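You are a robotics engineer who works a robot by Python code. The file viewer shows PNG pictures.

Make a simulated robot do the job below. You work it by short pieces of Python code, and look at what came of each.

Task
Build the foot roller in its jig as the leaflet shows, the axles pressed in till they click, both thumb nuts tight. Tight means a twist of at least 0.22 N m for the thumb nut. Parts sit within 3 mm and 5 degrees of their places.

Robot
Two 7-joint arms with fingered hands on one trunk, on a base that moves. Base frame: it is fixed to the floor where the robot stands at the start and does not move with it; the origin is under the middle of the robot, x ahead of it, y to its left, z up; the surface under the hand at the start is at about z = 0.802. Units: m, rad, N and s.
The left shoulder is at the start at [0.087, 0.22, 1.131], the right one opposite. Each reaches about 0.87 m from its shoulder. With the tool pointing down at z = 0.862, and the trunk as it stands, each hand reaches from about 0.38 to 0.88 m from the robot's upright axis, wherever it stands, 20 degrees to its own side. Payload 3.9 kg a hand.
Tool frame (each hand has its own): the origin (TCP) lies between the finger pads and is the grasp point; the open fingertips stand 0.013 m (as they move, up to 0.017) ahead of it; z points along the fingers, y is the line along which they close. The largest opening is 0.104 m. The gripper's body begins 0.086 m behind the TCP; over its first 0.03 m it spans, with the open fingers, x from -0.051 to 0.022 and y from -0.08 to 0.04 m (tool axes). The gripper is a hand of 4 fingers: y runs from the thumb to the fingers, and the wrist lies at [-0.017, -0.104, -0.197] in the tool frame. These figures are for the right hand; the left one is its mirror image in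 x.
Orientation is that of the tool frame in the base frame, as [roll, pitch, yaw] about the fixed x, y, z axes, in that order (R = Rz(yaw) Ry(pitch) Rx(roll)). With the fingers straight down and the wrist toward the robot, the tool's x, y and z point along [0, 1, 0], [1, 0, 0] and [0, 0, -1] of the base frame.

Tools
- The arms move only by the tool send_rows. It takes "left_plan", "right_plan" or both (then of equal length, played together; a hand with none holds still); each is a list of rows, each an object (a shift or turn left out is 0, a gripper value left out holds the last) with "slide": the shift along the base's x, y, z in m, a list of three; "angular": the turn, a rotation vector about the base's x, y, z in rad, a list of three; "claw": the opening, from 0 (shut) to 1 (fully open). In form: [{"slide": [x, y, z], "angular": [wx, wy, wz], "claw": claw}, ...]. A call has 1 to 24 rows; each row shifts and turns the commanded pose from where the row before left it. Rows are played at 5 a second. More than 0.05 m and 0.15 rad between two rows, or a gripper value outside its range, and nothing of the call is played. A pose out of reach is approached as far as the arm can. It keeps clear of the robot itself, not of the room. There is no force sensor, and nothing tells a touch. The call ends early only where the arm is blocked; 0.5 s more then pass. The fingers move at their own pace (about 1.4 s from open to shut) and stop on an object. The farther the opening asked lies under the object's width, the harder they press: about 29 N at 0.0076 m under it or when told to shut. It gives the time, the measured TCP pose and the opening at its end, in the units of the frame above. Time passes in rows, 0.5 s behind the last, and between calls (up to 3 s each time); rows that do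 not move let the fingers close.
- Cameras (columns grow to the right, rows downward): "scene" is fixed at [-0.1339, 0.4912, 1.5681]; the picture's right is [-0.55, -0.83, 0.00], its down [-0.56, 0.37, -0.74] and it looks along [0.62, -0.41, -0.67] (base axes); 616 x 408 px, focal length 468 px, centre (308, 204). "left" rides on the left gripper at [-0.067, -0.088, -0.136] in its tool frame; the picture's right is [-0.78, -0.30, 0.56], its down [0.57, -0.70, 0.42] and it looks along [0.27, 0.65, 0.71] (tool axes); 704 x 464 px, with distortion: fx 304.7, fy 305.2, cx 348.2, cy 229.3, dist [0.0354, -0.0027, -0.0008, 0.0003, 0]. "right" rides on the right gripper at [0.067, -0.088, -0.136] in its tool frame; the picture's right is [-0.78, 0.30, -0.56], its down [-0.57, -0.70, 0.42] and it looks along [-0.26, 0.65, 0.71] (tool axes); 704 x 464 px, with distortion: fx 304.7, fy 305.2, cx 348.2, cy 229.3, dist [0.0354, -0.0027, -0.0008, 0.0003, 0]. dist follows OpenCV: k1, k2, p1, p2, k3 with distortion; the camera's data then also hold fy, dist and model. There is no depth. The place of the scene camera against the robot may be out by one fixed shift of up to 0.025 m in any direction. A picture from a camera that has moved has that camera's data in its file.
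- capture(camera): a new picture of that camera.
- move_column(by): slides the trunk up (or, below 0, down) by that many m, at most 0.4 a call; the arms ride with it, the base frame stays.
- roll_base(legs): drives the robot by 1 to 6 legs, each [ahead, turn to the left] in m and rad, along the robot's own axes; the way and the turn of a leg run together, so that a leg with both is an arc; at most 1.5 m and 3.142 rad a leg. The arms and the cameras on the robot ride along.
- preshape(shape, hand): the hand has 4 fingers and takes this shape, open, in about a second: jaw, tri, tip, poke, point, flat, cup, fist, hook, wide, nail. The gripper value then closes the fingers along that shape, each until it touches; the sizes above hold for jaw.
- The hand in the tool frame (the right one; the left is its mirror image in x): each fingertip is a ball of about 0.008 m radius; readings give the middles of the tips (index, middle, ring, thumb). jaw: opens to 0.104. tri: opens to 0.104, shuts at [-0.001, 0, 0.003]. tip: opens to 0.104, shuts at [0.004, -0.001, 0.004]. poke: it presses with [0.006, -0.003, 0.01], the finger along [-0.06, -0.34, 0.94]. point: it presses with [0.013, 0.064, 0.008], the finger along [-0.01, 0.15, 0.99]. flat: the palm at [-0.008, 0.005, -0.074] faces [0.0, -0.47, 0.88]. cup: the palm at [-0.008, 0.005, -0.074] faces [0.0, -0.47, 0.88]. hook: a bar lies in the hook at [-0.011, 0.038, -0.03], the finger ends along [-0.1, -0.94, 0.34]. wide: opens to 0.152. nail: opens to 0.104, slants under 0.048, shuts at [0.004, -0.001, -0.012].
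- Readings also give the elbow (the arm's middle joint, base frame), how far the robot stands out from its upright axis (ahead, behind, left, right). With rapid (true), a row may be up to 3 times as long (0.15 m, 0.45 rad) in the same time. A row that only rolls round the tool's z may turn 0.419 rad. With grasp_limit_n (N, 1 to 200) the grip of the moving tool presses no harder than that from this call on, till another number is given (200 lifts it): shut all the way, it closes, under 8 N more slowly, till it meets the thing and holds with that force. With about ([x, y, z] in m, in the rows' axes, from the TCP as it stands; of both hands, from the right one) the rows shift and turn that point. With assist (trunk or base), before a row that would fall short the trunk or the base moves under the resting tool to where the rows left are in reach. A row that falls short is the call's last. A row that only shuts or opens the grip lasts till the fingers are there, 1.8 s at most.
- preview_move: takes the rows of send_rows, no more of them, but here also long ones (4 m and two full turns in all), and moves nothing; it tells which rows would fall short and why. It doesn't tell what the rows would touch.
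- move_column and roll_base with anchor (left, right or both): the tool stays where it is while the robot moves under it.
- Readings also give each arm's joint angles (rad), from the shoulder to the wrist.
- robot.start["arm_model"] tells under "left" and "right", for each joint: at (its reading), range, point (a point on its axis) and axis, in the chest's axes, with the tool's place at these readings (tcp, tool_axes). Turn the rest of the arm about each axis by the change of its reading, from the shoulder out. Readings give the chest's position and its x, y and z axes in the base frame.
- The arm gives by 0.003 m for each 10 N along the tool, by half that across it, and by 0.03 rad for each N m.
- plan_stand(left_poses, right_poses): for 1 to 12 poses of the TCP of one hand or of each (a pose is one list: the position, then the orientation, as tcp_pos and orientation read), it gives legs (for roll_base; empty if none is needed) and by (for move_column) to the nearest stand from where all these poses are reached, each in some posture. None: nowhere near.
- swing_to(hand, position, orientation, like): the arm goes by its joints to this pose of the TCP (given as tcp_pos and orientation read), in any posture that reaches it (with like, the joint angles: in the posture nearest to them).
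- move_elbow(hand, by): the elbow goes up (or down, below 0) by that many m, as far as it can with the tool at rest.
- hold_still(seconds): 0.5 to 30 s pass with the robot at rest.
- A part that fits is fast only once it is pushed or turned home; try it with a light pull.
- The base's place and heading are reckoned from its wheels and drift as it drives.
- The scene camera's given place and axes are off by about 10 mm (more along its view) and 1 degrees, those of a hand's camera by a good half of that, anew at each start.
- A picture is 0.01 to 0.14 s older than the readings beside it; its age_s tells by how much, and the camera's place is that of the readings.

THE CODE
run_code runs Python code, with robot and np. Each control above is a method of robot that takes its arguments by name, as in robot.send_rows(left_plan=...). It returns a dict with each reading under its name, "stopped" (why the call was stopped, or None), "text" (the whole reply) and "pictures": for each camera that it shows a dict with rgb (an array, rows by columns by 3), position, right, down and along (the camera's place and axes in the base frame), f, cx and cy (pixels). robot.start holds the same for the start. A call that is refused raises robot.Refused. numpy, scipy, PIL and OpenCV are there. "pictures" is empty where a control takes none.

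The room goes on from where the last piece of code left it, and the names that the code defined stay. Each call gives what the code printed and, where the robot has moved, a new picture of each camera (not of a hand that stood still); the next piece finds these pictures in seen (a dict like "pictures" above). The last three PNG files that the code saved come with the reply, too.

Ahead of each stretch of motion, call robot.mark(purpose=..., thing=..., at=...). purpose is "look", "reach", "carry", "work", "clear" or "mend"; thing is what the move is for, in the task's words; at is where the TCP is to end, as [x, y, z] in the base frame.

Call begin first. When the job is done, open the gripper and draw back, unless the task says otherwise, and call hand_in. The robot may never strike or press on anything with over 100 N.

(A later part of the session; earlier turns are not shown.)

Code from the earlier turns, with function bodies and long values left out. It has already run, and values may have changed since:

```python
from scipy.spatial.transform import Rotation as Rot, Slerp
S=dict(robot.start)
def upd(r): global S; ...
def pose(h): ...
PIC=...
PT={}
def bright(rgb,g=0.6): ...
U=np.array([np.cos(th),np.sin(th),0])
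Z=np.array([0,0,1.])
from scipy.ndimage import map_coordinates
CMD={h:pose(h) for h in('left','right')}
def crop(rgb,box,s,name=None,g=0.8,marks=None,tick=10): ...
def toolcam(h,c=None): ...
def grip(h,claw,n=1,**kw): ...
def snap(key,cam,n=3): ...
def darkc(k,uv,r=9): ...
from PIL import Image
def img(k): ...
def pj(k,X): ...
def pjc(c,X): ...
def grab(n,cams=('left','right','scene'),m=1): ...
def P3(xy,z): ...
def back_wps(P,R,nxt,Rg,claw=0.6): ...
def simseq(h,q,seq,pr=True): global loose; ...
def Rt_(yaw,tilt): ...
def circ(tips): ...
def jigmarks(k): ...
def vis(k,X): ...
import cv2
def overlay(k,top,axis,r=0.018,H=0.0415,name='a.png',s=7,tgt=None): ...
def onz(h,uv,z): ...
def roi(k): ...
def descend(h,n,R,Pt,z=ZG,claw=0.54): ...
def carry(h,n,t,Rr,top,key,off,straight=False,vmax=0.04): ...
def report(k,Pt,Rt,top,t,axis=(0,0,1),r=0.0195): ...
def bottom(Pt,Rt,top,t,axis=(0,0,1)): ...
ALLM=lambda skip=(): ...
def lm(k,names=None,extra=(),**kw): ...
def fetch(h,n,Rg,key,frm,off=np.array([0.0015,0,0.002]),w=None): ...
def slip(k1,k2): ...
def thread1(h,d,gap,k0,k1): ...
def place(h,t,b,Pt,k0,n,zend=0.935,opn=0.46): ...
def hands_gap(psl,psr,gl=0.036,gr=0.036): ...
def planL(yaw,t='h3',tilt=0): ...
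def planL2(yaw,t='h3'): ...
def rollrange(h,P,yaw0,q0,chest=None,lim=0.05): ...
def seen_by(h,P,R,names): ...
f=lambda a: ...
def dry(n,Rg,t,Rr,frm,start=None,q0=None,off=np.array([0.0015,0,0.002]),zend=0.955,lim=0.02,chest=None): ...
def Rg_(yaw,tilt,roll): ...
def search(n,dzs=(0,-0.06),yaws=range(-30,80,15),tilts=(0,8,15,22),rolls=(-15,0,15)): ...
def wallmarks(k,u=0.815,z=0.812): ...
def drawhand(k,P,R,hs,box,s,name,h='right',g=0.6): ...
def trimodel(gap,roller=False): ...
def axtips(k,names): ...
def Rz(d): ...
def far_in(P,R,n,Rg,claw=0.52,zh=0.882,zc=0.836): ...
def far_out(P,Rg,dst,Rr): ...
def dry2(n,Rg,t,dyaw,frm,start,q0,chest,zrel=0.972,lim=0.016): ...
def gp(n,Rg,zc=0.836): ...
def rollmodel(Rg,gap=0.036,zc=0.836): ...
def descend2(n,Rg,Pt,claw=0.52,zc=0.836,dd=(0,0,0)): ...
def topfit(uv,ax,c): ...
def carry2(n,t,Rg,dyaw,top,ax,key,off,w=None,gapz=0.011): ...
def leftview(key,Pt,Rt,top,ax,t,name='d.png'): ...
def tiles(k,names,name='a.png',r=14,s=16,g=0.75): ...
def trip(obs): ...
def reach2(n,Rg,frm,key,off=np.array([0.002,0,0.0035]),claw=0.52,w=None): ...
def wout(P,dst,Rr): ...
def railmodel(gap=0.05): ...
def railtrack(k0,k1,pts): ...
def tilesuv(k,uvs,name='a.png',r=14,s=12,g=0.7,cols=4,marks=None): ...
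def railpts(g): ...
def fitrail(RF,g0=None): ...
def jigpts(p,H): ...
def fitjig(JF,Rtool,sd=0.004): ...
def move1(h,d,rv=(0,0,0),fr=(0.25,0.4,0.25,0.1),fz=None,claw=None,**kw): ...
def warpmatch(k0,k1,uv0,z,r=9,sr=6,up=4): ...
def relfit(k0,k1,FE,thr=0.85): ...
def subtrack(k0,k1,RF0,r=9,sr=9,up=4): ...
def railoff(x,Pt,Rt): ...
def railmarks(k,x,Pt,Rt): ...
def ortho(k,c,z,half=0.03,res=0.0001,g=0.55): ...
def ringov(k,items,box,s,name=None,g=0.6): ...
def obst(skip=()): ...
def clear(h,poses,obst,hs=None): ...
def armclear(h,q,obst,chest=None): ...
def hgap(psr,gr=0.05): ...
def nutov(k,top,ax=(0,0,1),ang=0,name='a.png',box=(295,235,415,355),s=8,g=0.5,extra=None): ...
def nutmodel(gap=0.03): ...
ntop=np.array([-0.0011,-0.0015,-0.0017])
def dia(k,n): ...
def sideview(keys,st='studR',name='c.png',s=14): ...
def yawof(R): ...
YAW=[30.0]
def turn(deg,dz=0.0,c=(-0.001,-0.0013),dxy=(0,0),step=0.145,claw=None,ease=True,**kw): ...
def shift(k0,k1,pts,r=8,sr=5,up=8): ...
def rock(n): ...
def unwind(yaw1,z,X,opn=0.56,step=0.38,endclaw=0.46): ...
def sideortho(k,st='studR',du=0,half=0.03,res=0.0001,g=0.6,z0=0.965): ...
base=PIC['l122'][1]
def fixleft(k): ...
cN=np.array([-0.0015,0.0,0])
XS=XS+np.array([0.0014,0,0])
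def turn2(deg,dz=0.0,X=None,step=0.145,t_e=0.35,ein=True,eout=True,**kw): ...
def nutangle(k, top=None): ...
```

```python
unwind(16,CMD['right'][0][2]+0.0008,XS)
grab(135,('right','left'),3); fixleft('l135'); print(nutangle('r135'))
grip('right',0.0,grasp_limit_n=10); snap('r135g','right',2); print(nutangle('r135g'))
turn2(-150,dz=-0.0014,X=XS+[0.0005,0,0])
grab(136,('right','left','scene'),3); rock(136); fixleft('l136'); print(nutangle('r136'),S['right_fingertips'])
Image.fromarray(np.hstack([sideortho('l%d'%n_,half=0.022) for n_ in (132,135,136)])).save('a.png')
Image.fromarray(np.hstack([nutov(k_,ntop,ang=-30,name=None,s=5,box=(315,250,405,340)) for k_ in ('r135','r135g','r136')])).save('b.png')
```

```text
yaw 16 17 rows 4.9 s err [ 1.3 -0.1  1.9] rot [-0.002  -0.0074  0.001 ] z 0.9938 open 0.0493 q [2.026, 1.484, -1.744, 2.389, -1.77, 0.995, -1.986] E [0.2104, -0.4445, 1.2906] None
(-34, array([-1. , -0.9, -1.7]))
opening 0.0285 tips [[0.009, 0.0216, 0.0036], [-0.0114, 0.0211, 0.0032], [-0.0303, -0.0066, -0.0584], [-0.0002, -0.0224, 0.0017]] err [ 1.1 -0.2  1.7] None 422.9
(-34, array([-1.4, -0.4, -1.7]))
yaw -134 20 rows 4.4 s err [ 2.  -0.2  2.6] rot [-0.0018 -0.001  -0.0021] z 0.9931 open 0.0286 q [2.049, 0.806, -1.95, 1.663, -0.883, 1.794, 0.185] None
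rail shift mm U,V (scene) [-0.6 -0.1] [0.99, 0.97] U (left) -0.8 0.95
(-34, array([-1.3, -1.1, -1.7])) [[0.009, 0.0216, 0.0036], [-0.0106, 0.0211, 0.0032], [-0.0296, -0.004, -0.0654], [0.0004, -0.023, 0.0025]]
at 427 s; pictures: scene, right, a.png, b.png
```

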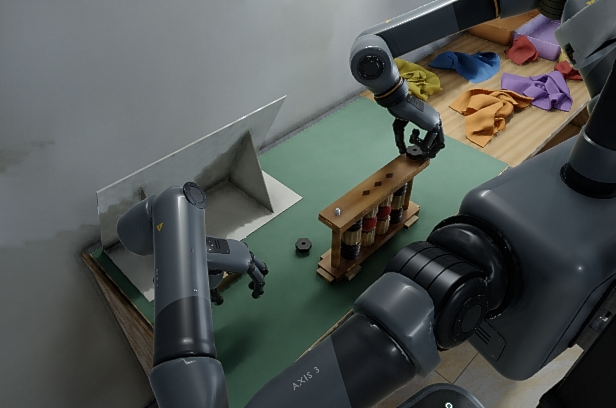

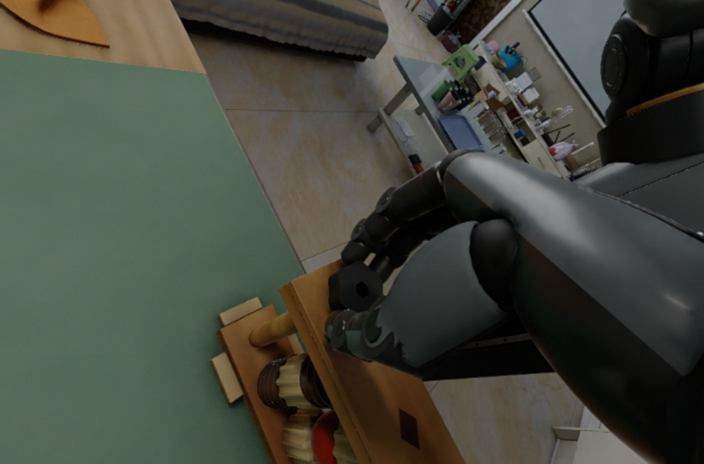

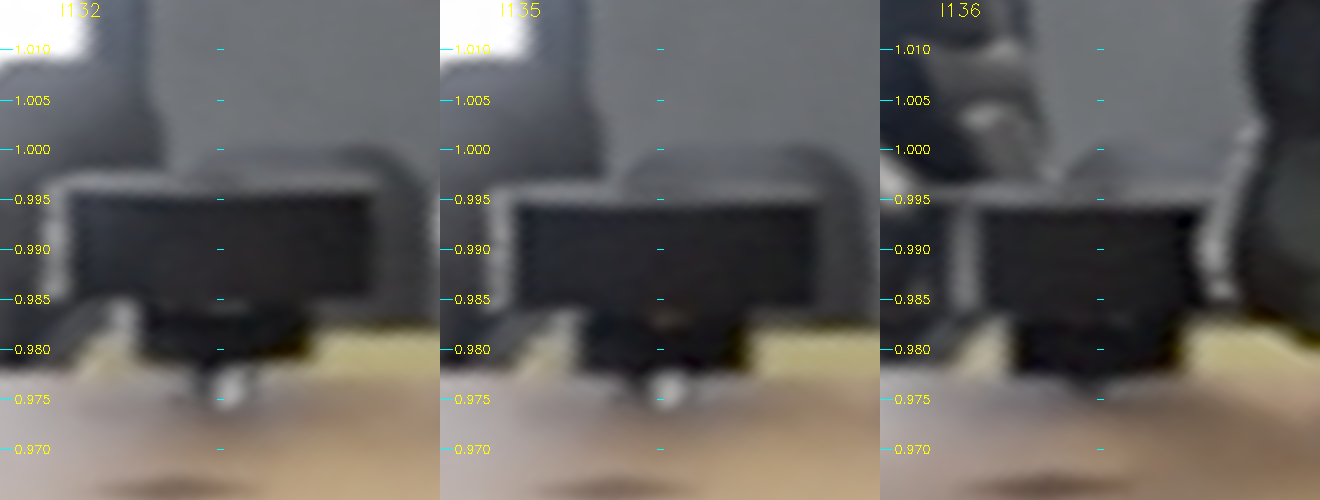

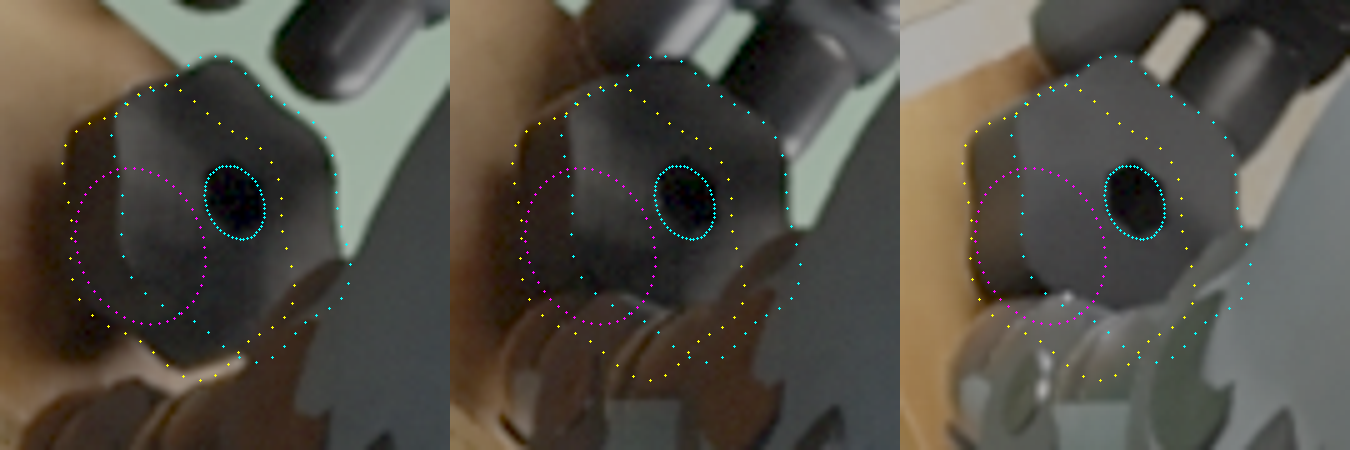

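```python
def creep(total,n,key,dz,X):
    a0=nutangle('r%s'%key[0])[0]
    for i in range(n):
        turn2(total/n,dz=dz/n,X=X,t_e=1.0)
        k='r%d_%d'%(key[1],i); snap(k,'right',2); a=nutangle(k); d=(a[0]-a0+15)%60-15; print('   angle',a,'lag',d,S['right_fingertips'])
        if d>=10: return k,d
    return k,d
k,d=creep(-158,3,(136,137),-0.0005,XS)
grab(137,('left','scene'),3); rock(137); fixleft('l137')
Image.fromarray(np.hstack([sideortho('l%d'%n_,half=0.022) for n_ in (134,136,137)])).save('a.png')
Image.fromarray(np.hstack([nutov(k_,ntop,ang=-30,name=None,s=5,box=(315,250,405,340)) for k_ in ('r137_0',k)])).save('b.png')
```

```text
yaw -187 8 rows 2.1 s err [ 1.3 -2.1  1.9] rot [ 0.0037  0.0062 -0.0008] z 0.9923 open 0.0265 q [1.993, 0.988, -2.03, 1.679, -0.546, 1.562, 0.819] None
   angle (-28, array([-1.4, -1.6, -1.7])) lag 6 [[0.0091, 0.0195, 0.0043], [-0.0116, 0.0199, 0.0041], [-0.0296, -0.004, -0.0654], [0.0004, -0.023, 0.0025]]
yaw -239 8 rows 2.1 s err [3.2 1.6 1.6] rot [ 0.0015 -0.0014 -0.0036] z 0.9918 open 0.0264 q [2.07, 1.292, -2.171, 1.944, -0.426, 1.059, 1.447] None
   angle (-32, array([-1.6, -2. , -1.7])) lag 2 [[0.0091, 0.0195, 0.0043], [-0.0115, 0.0205, 0.0032], [-0.0296, -0.004, -0.0654], [0.0004, -0.023, 0.0025]]
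yaw -292 8 rows 2.1 s err [0.5 1.  1.4] rot [ 0.0044 -0.0039  0.0004] z 0.9914 open 0.0273 q [2.164, 1.56, -2.21, 2.225, -0.904, 0.592, 2.553] None
   angle (-26, array([-2.1, -1.2, -1.7])) lag 8 [[0.0091, 0.0195, 0.0043], [-0.0115, 0.0205, 0.0032], [-0.0296, -0.004, -0.0654], [0.0004, -0.023, 0.0025]]
rail shift mm U,V (scene) [-0.1 -0.1] [1.0, 0.99] U (left) -0.5 0.99
at 434 s; pictures: scene, right, a.png, b.png
```

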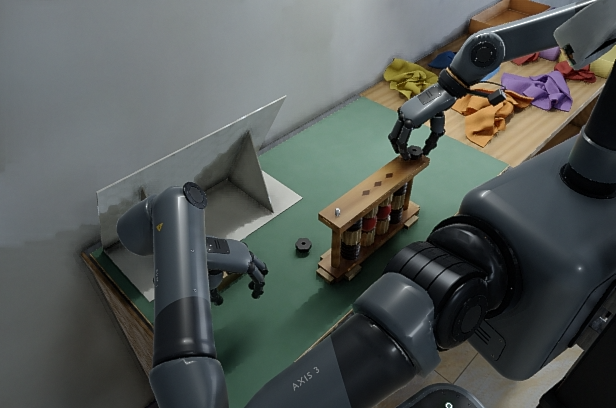

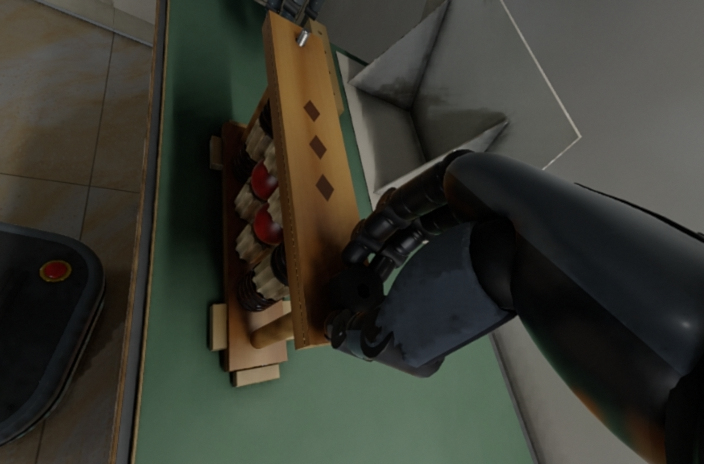

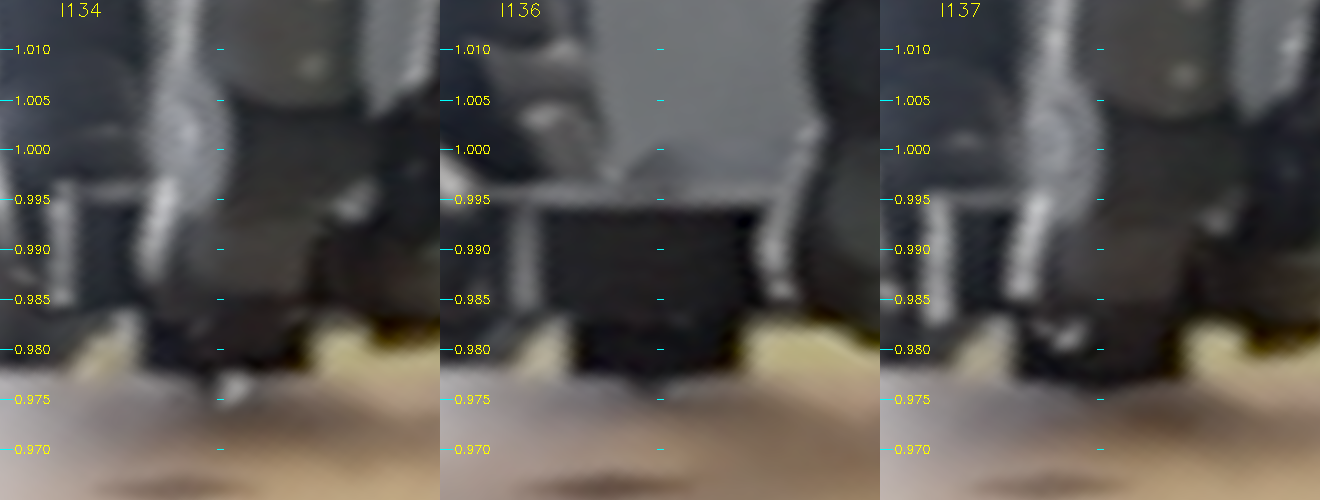

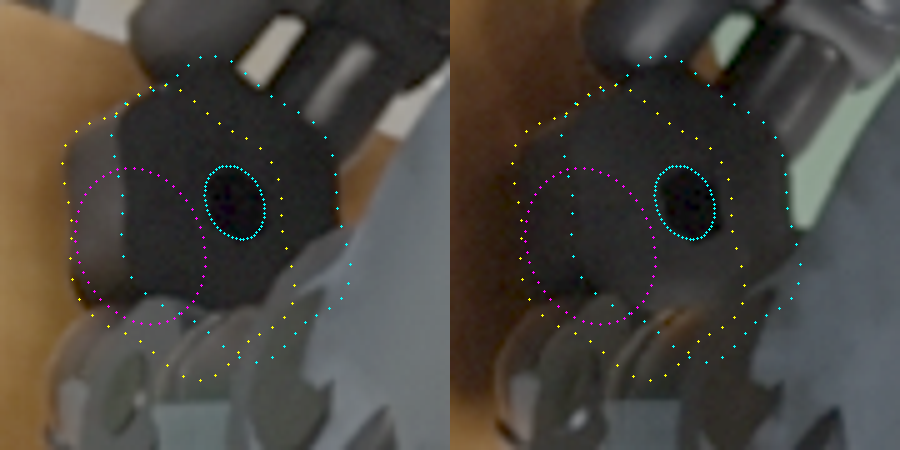

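```python
unwind(14,CMD['right'][0][2]+0.0012,XS)
grab(138,('right','left'),3); fixleft('l138'); print(nutangle('r138'))
grip('right',0.0,grasp_limit_n=15); snap('r138g','right',2); print(nutangle('r138g'))
def creep(step,n,k0,key,dz,X,thr=10):
    a0=nutangle(k0)[0]
    for i in range(n):
        turn2(step,dz=dz,X=X,t_e=1.0,ein=False,eout=False)
        k='r%d_%d'%(key,i); snap(k,'right',2); a=nutangle(k); d=(a[0]-a0+15)%60-15; rz=(pose('right')[1]*CMD['right'][1].inv()).as_rotvec()[2]
        print('   angle',a,'lag',d,'windup',round(rz,4),S['right_fingertips'])
        if d>=thr or rz>0.007: return k,d
    return k,d
k,d=creep(-38,8,'r138g',139,-0.00015,XS+[0.0003,0,0])
grab(139,('left','scene'),3); rock(139); fixleft('l139')
Image.fromarray(np.hstack([sideortho('l%d'%n_,half=0.022) for n_ in (135,138,139)])).save('a.png')
Image.fromarray(np.hstack([nutov(k_,ntop,ang=-30,name=None,s=5,box=(315,250,405,340)) for k_ in ('r138','r138g',k)])).save('b.png')
```

```text
yaw 14 17 rows 5.1 s err [1.  0.8 1.9] rot [-0.0028 -0.0054  0.0039] z 0.9931 open 0.0438 q [2.011, 1.47, -1.719, 2.393, -1.782, 1.026, -1.937] E [0.2145, -0.4427, 1.2894] None
(-38, array([-1.3, -0.5, -1.7]))
opening 0.03 tips [[0.009, 0.0209, 0.0028], [-0.0112, 0.022, 0.0032], [-0.0295, -0.0066, -0.0561], [0.0006, -0.0212, 0.0013]] err [0.8 1.  1.4] None 440.0
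(-38, array([-1.5, -0.1, -1.7]))
yaw -24 5 rows 1.4 s err [2.1 1.9 1.2] rot [ 0.0012 -0.0023  0.0011] z 0.9923 open 0.0277 q [2.1, 1.157, -1.726, 2.286, -1.731, 1.44, -1.189] None
   angle (-36, array([-1.5, -0.7, -1.7])) lag 2 windup 0.0011 [[0.009, 0.0199, 0.0031], [-0.0112, 0.022, 0.0032], [-0.0304, -0.0044, -0.0632], [0.0005, -0.0225, 0.0022]]
yaw -62 5 rows 1.4 s err [1.5 0.9 1.5] rot [-0.0009 -0.0039 -0.0027] z 0.9924 open 0.0276 q [2.1, 0.923, -1.759, 2.046, -1.478, 1.712, -0.658] None
   angle (-36, array([-1.8, -1.2, -1.7])) lag 2 windup -0.0027 [[0.009, 0.0199, 0.0031], [-0.011, 0.0209, 0.0034], [-0.0304, -0.0044, -0.0632], [0.0005, -0.0225, 0.0022]]
yaw -100 5 rows 1.4 s err [ 2.1 -0.4  1.6] rot [-0.0041 -0.0023 -0.0025] z 0.9924 open 0.0275 q [2.089, 0.808, -1.864, 1.805, -1.164, 1.805, -0.209] None
   angle (-34, array([-2.3, -0.4, -1.7])) lag 4 windup -0.0025 [[0.009, 0.0199, 0.0031], [-0.0107, 0.0221, 0.0039], [-0.0301, -0.0039, -0.0639], [0.0005, -0.0225, 0.0022]]
yaw -138 5 rows 1.5 s err [-0.1 -1.3  1.8] rot [-0.0003  0.0019 -0.0052] z 0.9924 open 0.0275 q [2.023, 0.826, -1.929, 1.66, -0.864, 1.799, 0.248] None
   angle (-40, array([-1.8, -1. , -1.7])) lag -2 windup -0.0052 [[0.009, 0.0199, 0.0031], [-0.0107, 0.0221, 0.0039], [-0.0301, -0.0039, -0.0639], [0.0022, -0.0209, 0.0015]]
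yaw -176 5 rows 1.3 s err [ 2.6 -1.3  2. ] rot [-0.003   0.0004 -0.004 ] z 0.9925 open 0.0266 q [1.988, 0.942, -1.995, 1.656, -0.614, 1.639, 0.707] None
   angle (-36, array([-1.7, -1.3, -1.7])) lag 2 windup -0.004 [[0.009, 0.0199, 0.0031], [-0.0114, 0.0208, 0.0032], [-0.0301, -0.0039, -0.0639], [-0.0014, -0.0223, 0.0031]]
yaw -214 5 rows 1.3 s err [ 2.6 -1.5  2.3] rot [-0.0044  0.0025 -0.0038] z 0.9926 open 0.0265 q [2.0, 1.14, -2.08, 1.792, -0.459, 1.328, 1.148] None
   angle (-34, array([-2.3, -1.9, -1.7])) lag 4 windup -0.0038 [[0.0079, 0.0195, 0.004], [-0.0114, 0.0208, 0.0032], [-0.0301, -0.0039, -0.0639], [-0.0014, -0.0219, 0.0027]]
yaw -252 5 rows 1.4 s err [ 1.4 -0.8  2.5] rot [-0.0015  0.0027 -0.0006] z 0.9927 open 0.0264 q [2.086, 1.367, -2.196, 2.016, -0.459, 0.929, 1.628] None
   angle (-36, array([-2.4, -2.1, -1.7])) lag 2 windup -0.0006 [[0.0079, 0.0195, 0.004], [-0.0114, 0.0208, 0.0032], [-0.0301, -0.0039, -0.0639], [-0.0014, -0.0219, 0.0027]]
yaw -290 5 rows 1.4 s err [0.4 0.2 2.5] rot [ 0.0069 -0.0004  0.0015] z 0.9925 open 0.0264 q [2.164, 1.552, -2.222, 2.213, -0.852, 0.599, 2.473] None
   angle (-26, array([-2.5, -1.5, -1.7])) lag 12 windup 0.0015 [[0.0079, 0.0195, 0.004], [-0.0112, 0.0219, 0.0033], [-0.0301, -0.0039, -0.0639], [-0.0014, -0.0219, 0.0027]]
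rail shift mm U,V (scene) [0.6 0.1] [0.99, 0.99] U (left) 0.2 0.99
at 451 s; pictures: scene, a.png, b.png
```

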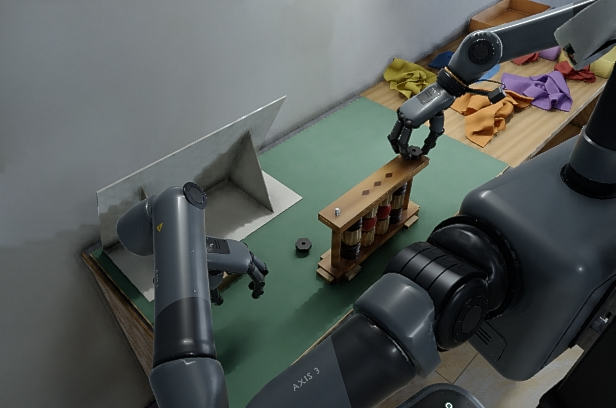

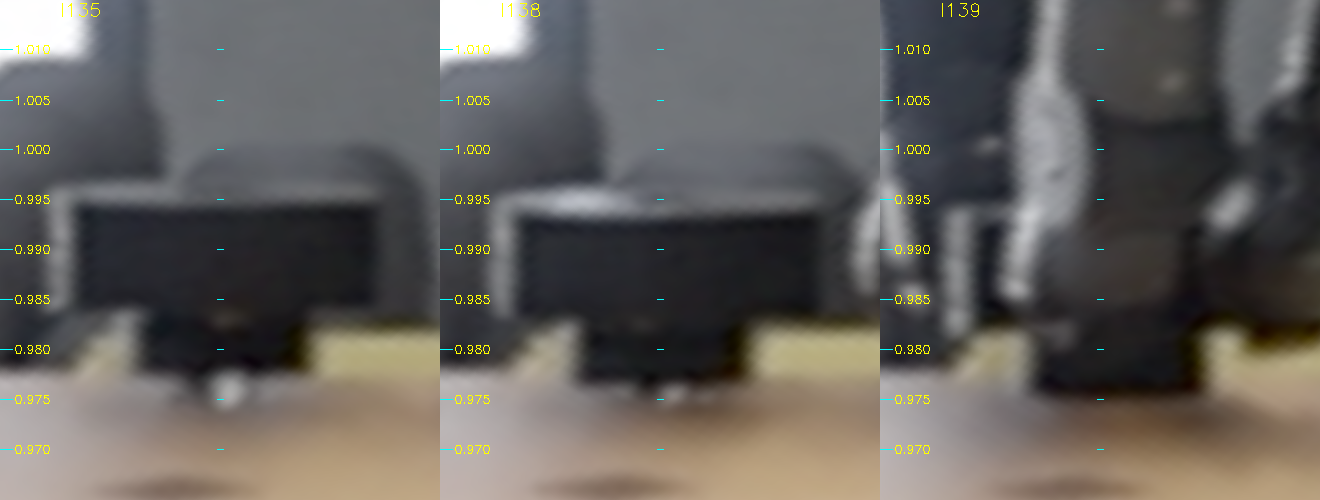

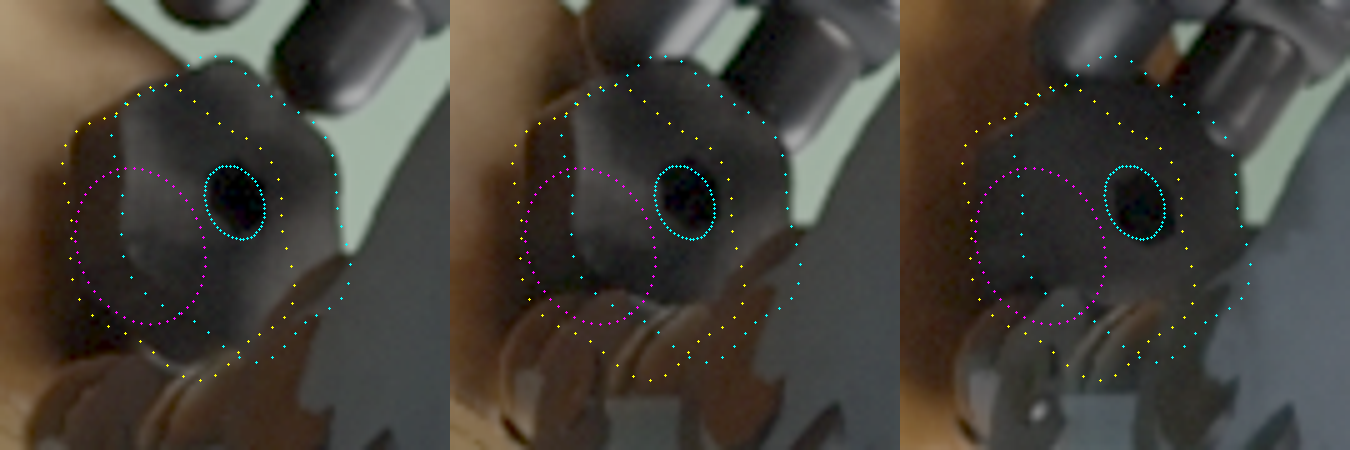

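```python
unwind(10,CMD['right'][0][2]+0.0012,XS)
grab(140,('right','left'),3); fixleft('l140'); print(nutangle('r140'))
grip('right',0.0,grasp_limit_n=15); snap('r140g','right',2); print(nutangle('r140g'),(pose('right')[1]*CMD['right'][1].inv()).as_rotvec())
k,d=creep(-30,8,'r140g',141,-0.0001,XS+[0.0003,0,0])
grab(141,('left','scene'),3); rock(141); fixleft('l141')
Image.fromarray(np.hstack([sideortho('l%d'%n_,half=0.022) for n_ in (138,140,141)])).save('a.png')
Image.fromarray(np.hstack([nutov(k_,ntop,ang=-30,name=None,s=5,box=(315,250,405,340)) for k_ in ('r140','r140g',k)])).save('b.png')
```

```text
yaw 10 17 rows 5.1 s err [1.7 1.2 2.1] rot [-0.0009 -0.0006  0.0017] z 0.9933 open 0.0486 q [2.04, 1.438, -1.731, 2.386, -1.784, 1.07, -1.85] E [0.2204, -0.4338, 1.2969] None
(-36, array([ 1.4, -2.1, -1.7]))
opening 0.0294 tips [[0.0091, 0.0221, 0.0045], [-0.0105, 0.0226, 0.0046], [-0.0307, -0.007, -0.0593], [0.0, -0.0212, 0.0018]] err [1.8 1.1 1.8] None 457.7
(-32, array([ 0.3, -1.7, -1.7])) [ 0.0009  0.0008 -0.0053]
yaw -20 4 rows 1.3 s err [1.2 1.5 3.2] rot [ 0.0041 -0.0032 -0.0047] z 0.9943 open 0.0276 q [2.11, 1.189, -1.73, 2.302, -1.737, 1.405, -1.255] None
   angle (-32, array([ 0.8, -2.7, -1.7])) lag 0 windup -0.0047 [[0.0087, 0.0209, 0.003], [-0.0112, 0.0225, 0.0043], [-0.0305, -0.0035, -0.0642], [-0.0003, -0.0222, 0.0026]]
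yaw -50 4 rows 1.4 s err [2.6 0.6 3.3] rot [-0.0001 -0.004   0.0019] z 0.9943 open 0.0276 q [2.124, 0.984, -1.756, 2.124, -1.555, 1.635, -0.822] None
   angle (-30, array([ 0. , -2.3, -1.7])) lag 2 windup 0.0019 [[0.0087, 0.0209, 0.003], [-0.0112, 0.0225, 0.0043], [-0.0305, -0.0035, -0.0642], [-0.0005, -0.0221, 0.0021]]
yaw -80 4 rows 1.3 s err [ 2.4 -0.3  3.1] rot [0.0024 0.0014 0.0005] z 0.994 open 0.0255 q [2.094, 0.86, -1.799, 1.923, -1.333, 1.775, -0.449] None
   angle (-26, array([-0.3, -2.1, -1.7])) lag 6 windup 0.0005 [[0.0087, 0.0209, 0.003], [-0.0112, 0.0225, 0.0043], [-0.0305, -0.0035, -0.0642], [-0.0007, -0.0217, 0.0029]]
yaw -110 4 rows 1.3 s err [ 3.1 -0.8  3.3] rot [-0.0032 -0.0041 -0.0039] z 0.9941 open 0.0255 q [2.084, 0.798, -1.894, 1.752, -1.075, 1.81, -0.093] None
   angle (-30, array([ 0.2, -2.1, -1.7])) lag 2 windup -0.0039 [[0.0087, 0.0209, 0.003], [-0.0112, 0.0225, 0.0043], [-0.0305, -0.0035, -0.0642], [-0.0005, -0.0206, 0.0029]]
yaw -140 4 rows 1.3 s err [ 3.1 -0.9  3.7] rot [-0.0038  0.0015  0.0007] z 0.9944 open 0.0255 q [2.042, 0.82, -1.955, 1.651, -0.84, 1.789, 0.258] None
   angle (-32, array([ 0.3, -3.4, -1.7])) lag 0 windup 0.0007 [[0.0087, 0.0209, 0.003], [-0.0112, 0.0225, 0.0043], [-0.0305, -0.0035, -0.0642], [0.0008, -0.0218, 0.003]]
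yaw -170 4 rows 1.3 s err [ 1.  -2.2  3.2] rot [-0.0004  0.0026 -0.0047] z 0.9938 open 0.0263 q [2.011, 0.913, -2.009, 1.646, -0.63, 1.67, 0.621] None
   angle (-28, array([ 0.2, -3.3, -1.7])) lag 4 windup -0.0047 [[0.0086, 0.0196, 0.0038], [-0.0108, 0.0208, 0.0031], [-0.0305, -0.0035, -0.0642], [0.0008, -0.0218, 0.003]]
yaw -200 4 rows 1.3 s err [ 1.2 -2.1  3.2] rot [-0.003   0.0005 -0.0021] z 0.9937 open 0.0264 q [2.011, 1.058, -2.068, 1.73, -0.485, 1.456, 0.974] None
   angle (-20, array([-0.6, -3.5, -1.7])) lag 12 windup -0.0021 [[0.0085, 0.0186, 0.0025], [-0.0109, 0.0218, 0.0037], [-0.0305, -0.0035, -0.0642], [-0.0026, -0.0217, 0.002]]
rail shift mm U,V (scene) [ 0.4 -0.1] [0.99, 0.99] U (left) 0.3 0.99
at 467 s; pictures: scene, right, a.png, b.png
```

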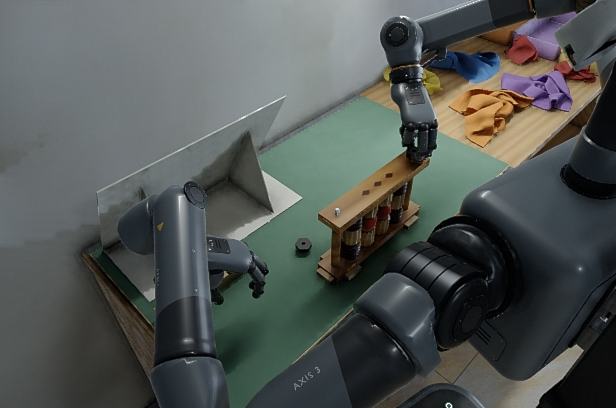

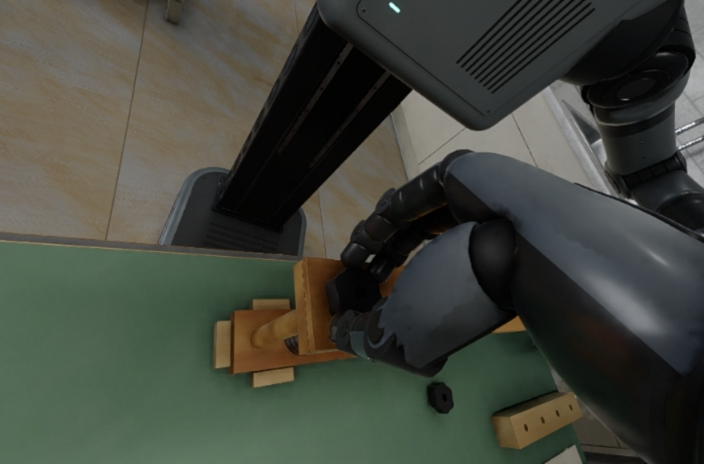

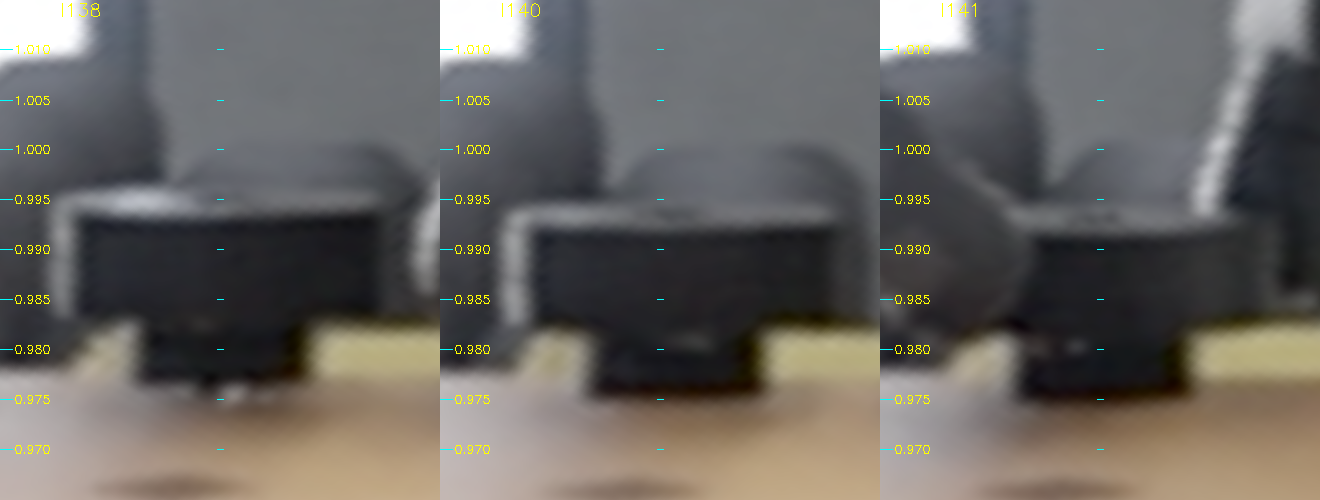

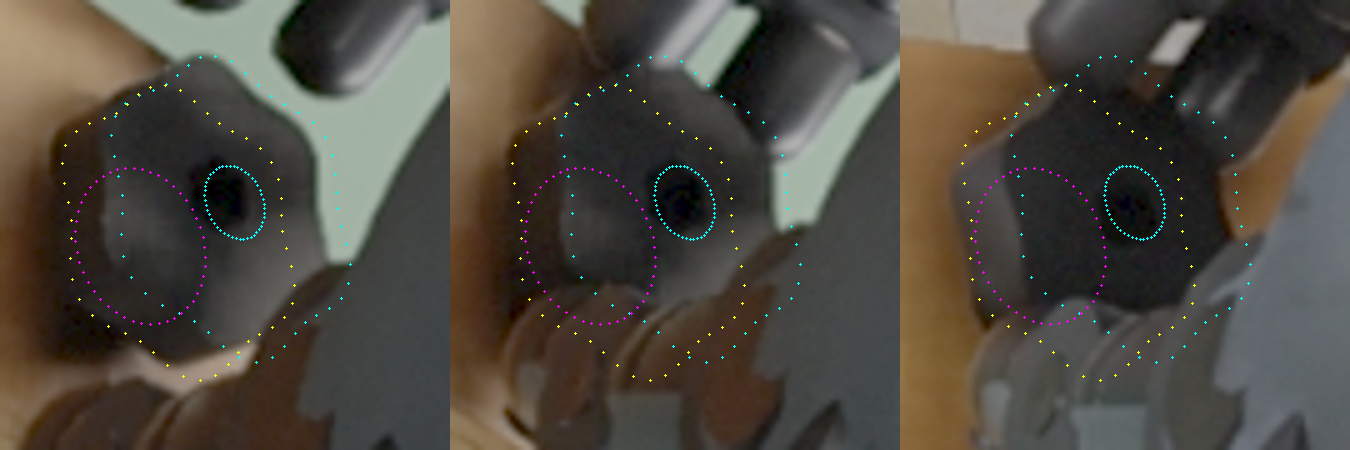

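```python
ks=[k]
for i in range(3):
    turn2(-15,dz=0,X=XS+[0.0003,0,0],t_e=1.0,ein=False,eout=False)
    k='r142_%d'%i; snap(k,'right',3); ks.append(k); print('   angle',nutangle(k),S['right_fingertips'])
Image.fromarray(np.hstack([crop(img(k_),(315,235,405,345),4,None,0.4) for k_ in ks])).save('b.png')
grab(142,('left','scene'),3); rock(142); fixleft('l142')
Image.fromarray(np.hstack([sideortho('l%d'%n_,half=0.022) for n_ in (140,141,142)])).save('a.png')
```

```text
yaw -215 2 rows 0.9 s err [ 0.5 -2.6  2.9] rot [-0.0024  0.0036  0.0047] z 0.9934 open 0.0259 q [2.012, 1.145, -2.089, 1.796, -0.449, 1.328, 1.148] None
   angle (-16, array([-0.7, -3.4, -1.7])) [[0.0073, 0.0188, 0.0034], [-0.0109, 0.0218, 0.0037], [-0.0305, -0.0035, -0.0642], [-0.0035, -0.0221, 0.0027]]
yaw -230 2 rows 0.9 s err [ 1.9 -1.4  4. ] rot [0.003  0.0051 0.0085] z 0.9945 open 0.0259 q [2.039, 1.229, -2.136, 1.876, -0.422, 1.176, 1.318] None
   angle (-12, array([-0.6, -3.2, -1.7])) [[0.0073, 0.0188, 0.0034], [-0.0111, 0.0212, 0.004], [-0.0305, -0.0035, -0.0642], [-0.0024, -0.0221, 0.0029]]
yaw -245 2 rows 0.8 s err [ 1.7 -1.6  4.1] rot [-0.0003  0.0043  0.0093] z 0.9946 open 0.0237 q [2.07, 1.325, -2.173, 1.972, -0.438, 1.014, 1.524] None
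   angle (-6, array([-1.1, -3.6, -1.7])) [[0.0083, 0.0185, 0.0043], [-0.0113, 0.022, 0.0037], [-0.0305, -0.0035, -0.0642], [-0.0023, -0.0225, 0.0037]]
rail shift mm U,V (scene) [0.7 0.2] [0.99, 0.98] U (left) 1.2 0.97
at 469 s; pictures: scene, right, b.png, a.png
```

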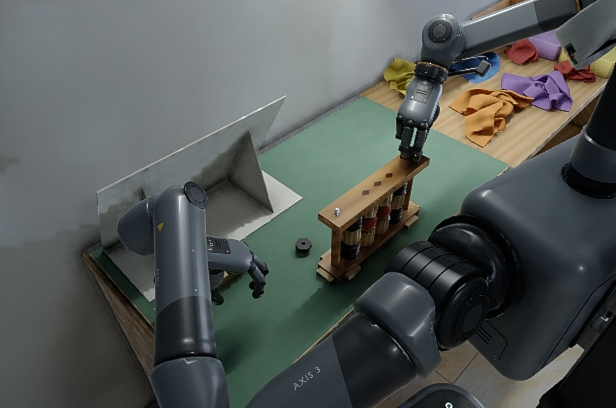

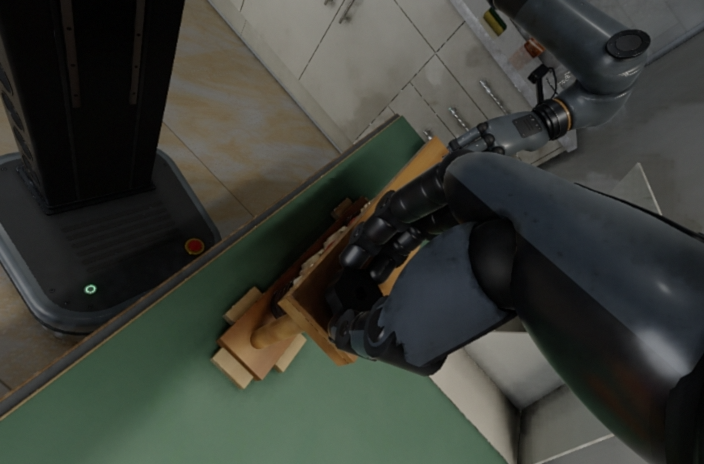

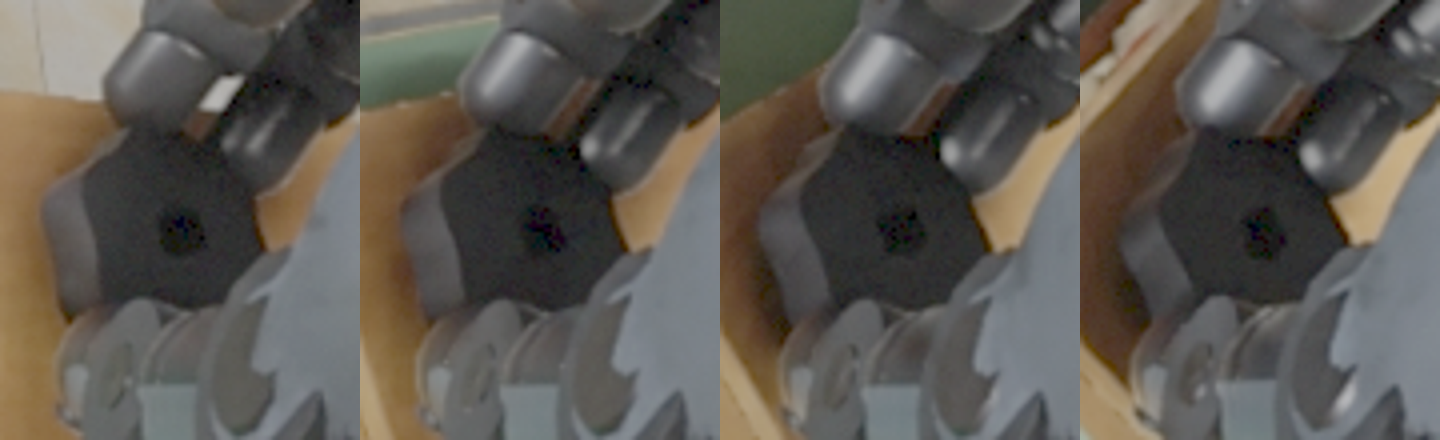

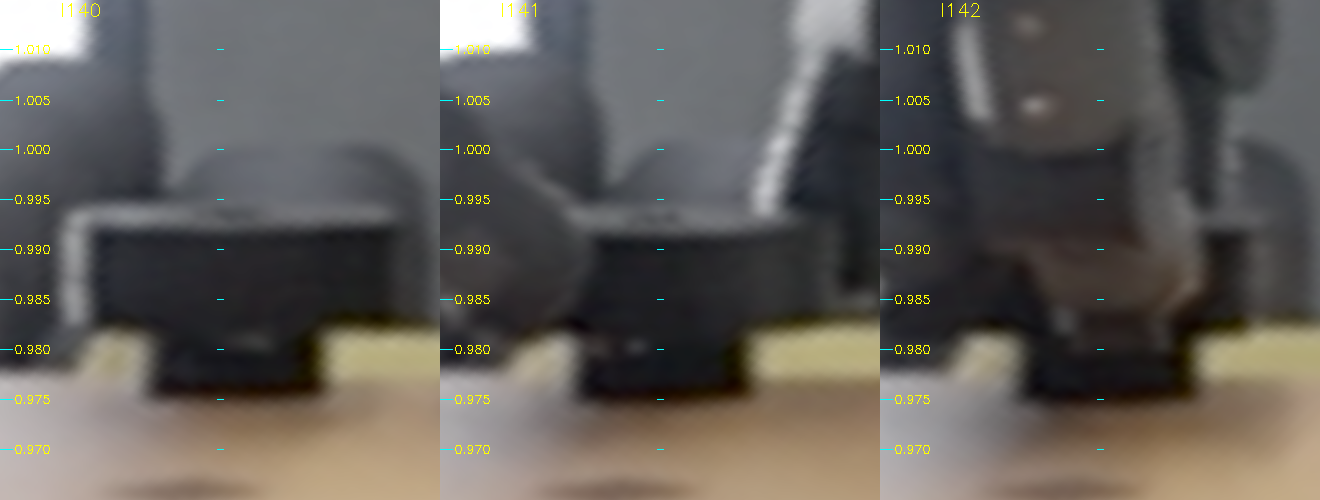

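```python
import inspect
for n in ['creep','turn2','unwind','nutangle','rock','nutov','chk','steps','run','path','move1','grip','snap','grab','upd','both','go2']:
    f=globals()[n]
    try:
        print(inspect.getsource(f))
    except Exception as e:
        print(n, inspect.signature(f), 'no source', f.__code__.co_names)
print(YAW,XS,cN,ntop)
print(CMD)
print({k:v for k,v in S.items() if k not in ('text','pictures')})
```

```text
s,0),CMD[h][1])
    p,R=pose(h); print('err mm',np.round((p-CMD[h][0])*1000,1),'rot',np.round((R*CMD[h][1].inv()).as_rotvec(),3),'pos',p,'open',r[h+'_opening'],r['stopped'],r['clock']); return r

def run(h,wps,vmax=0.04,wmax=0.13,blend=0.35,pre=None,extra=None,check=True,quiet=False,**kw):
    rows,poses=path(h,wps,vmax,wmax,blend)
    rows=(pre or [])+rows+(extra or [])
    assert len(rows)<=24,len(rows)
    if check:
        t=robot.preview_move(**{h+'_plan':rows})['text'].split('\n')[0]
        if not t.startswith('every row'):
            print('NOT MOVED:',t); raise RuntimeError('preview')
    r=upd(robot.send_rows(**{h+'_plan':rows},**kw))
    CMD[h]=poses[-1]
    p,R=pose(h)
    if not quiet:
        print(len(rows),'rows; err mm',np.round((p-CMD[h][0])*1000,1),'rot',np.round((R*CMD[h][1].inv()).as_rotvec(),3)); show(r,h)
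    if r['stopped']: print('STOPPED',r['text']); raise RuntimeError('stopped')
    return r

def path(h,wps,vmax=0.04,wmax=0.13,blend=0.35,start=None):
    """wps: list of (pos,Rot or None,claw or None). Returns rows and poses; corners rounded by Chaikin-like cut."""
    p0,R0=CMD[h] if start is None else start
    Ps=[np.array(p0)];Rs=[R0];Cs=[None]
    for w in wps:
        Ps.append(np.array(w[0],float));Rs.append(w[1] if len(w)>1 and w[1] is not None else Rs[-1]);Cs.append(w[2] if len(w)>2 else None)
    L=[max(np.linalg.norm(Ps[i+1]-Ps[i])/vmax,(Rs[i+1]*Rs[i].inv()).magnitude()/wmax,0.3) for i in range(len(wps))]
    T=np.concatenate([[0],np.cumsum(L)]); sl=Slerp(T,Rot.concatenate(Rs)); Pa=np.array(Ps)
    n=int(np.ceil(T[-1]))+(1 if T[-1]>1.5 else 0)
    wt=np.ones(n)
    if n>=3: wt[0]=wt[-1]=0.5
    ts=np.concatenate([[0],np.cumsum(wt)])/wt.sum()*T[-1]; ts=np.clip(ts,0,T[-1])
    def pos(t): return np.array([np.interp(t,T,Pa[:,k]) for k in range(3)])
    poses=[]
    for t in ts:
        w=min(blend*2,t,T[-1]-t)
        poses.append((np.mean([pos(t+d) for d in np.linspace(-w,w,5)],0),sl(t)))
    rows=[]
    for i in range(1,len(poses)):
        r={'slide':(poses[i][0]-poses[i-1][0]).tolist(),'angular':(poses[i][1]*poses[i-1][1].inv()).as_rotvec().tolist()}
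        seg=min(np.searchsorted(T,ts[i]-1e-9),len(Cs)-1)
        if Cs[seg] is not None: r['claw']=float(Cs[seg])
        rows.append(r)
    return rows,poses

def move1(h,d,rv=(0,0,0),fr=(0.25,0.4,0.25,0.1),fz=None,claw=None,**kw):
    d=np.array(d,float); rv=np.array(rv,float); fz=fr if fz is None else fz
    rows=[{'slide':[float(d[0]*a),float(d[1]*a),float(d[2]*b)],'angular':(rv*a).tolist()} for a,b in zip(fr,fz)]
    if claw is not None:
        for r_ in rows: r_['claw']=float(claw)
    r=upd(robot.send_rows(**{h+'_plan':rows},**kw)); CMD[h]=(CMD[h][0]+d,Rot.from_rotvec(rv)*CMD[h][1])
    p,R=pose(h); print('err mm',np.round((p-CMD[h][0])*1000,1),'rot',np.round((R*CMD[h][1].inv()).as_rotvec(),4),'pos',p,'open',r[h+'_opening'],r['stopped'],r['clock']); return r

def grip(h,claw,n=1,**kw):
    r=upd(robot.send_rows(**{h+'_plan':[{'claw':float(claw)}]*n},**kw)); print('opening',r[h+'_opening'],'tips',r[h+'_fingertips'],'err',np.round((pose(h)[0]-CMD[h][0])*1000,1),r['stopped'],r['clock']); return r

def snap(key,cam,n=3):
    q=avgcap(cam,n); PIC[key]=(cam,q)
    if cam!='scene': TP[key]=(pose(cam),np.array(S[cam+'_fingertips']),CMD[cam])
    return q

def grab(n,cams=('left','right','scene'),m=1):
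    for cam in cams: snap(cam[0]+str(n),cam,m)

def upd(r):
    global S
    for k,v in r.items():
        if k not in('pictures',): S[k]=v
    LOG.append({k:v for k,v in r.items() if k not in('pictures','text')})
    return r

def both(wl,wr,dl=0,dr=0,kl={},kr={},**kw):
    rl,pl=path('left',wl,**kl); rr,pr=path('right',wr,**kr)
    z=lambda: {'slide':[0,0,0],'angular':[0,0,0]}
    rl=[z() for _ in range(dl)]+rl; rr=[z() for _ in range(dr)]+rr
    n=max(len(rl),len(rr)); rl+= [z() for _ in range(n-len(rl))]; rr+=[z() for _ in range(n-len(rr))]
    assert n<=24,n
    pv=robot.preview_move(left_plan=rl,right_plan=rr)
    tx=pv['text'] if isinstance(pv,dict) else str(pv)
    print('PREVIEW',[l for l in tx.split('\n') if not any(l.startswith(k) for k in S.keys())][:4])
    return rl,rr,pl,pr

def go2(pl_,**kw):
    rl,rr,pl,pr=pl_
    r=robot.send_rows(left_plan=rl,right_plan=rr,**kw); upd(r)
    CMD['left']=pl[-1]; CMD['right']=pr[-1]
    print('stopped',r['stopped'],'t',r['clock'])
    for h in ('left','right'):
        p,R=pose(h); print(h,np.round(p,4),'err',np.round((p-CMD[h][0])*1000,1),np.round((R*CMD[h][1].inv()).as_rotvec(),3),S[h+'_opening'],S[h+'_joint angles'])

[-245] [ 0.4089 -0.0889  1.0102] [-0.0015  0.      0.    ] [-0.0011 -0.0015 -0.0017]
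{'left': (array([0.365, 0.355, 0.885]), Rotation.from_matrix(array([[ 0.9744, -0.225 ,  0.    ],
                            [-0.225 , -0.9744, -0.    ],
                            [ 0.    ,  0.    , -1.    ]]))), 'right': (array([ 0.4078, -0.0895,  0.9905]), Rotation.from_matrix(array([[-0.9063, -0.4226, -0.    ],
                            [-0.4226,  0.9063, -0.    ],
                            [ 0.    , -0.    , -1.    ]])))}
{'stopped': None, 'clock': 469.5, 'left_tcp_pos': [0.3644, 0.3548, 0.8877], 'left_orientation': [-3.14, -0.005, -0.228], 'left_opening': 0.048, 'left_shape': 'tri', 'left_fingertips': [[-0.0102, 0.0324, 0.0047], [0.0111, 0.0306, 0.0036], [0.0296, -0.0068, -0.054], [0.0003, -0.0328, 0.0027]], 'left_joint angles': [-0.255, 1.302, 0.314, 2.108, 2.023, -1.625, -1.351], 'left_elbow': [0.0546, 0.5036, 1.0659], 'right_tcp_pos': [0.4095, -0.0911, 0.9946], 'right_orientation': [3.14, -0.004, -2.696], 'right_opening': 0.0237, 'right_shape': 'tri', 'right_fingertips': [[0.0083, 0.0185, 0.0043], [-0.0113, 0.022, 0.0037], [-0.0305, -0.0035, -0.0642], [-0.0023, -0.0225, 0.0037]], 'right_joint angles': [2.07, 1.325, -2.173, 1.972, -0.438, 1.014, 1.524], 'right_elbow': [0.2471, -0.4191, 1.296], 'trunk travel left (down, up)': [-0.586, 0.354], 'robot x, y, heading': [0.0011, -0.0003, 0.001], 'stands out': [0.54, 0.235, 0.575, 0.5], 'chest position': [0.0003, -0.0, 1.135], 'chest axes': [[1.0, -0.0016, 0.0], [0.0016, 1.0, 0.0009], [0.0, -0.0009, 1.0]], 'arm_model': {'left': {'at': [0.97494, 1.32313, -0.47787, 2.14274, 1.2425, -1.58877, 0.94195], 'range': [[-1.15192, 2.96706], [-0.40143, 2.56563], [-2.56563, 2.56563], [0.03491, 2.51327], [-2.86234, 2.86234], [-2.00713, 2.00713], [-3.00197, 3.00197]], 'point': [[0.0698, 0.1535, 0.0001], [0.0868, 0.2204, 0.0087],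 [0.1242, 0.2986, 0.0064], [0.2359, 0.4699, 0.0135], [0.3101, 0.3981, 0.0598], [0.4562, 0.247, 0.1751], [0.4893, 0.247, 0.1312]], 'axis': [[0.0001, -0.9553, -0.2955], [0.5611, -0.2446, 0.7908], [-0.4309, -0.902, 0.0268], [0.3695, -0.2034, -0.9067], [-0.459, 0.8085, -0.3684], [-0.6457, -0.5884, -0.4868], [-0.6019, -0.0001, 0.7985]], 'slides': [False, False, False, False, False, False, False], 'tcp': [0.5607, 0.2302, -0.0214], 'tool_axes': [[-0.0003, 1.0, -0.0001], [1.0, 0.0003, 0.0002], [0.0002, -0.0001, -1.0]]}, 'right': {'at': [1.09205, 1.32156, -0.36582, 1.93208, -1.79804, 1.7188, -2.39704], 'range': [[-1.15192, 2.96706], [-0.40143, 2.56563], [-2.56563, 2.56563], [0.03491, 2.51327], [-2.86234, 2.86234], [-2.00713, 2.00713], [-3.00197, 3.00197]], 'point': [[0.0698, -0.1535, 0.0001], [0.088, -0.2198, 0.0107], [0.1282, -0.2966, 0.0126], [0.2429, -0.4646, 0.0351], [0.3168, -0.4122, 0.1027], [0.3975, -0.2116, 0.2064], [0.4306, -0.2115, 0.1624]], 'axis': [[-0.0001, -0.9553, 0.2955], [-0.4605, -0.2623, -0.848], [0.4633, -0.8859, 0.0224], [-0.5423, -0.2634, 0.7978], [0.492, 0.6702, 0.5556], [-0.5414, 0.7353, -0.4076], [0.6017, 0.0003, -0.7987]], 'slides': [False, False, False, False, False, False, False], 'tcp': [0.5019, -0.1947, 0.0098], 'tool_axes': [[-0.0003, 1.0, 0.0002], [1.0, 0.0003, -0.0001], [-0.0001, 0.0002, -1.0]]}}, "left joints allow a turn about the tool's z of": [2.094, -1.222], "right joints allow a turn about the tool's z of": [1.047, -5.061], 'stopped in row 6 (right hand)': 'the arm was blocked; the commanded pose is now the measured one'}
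at 469 s; pictures: none, as the robot has not moved
```

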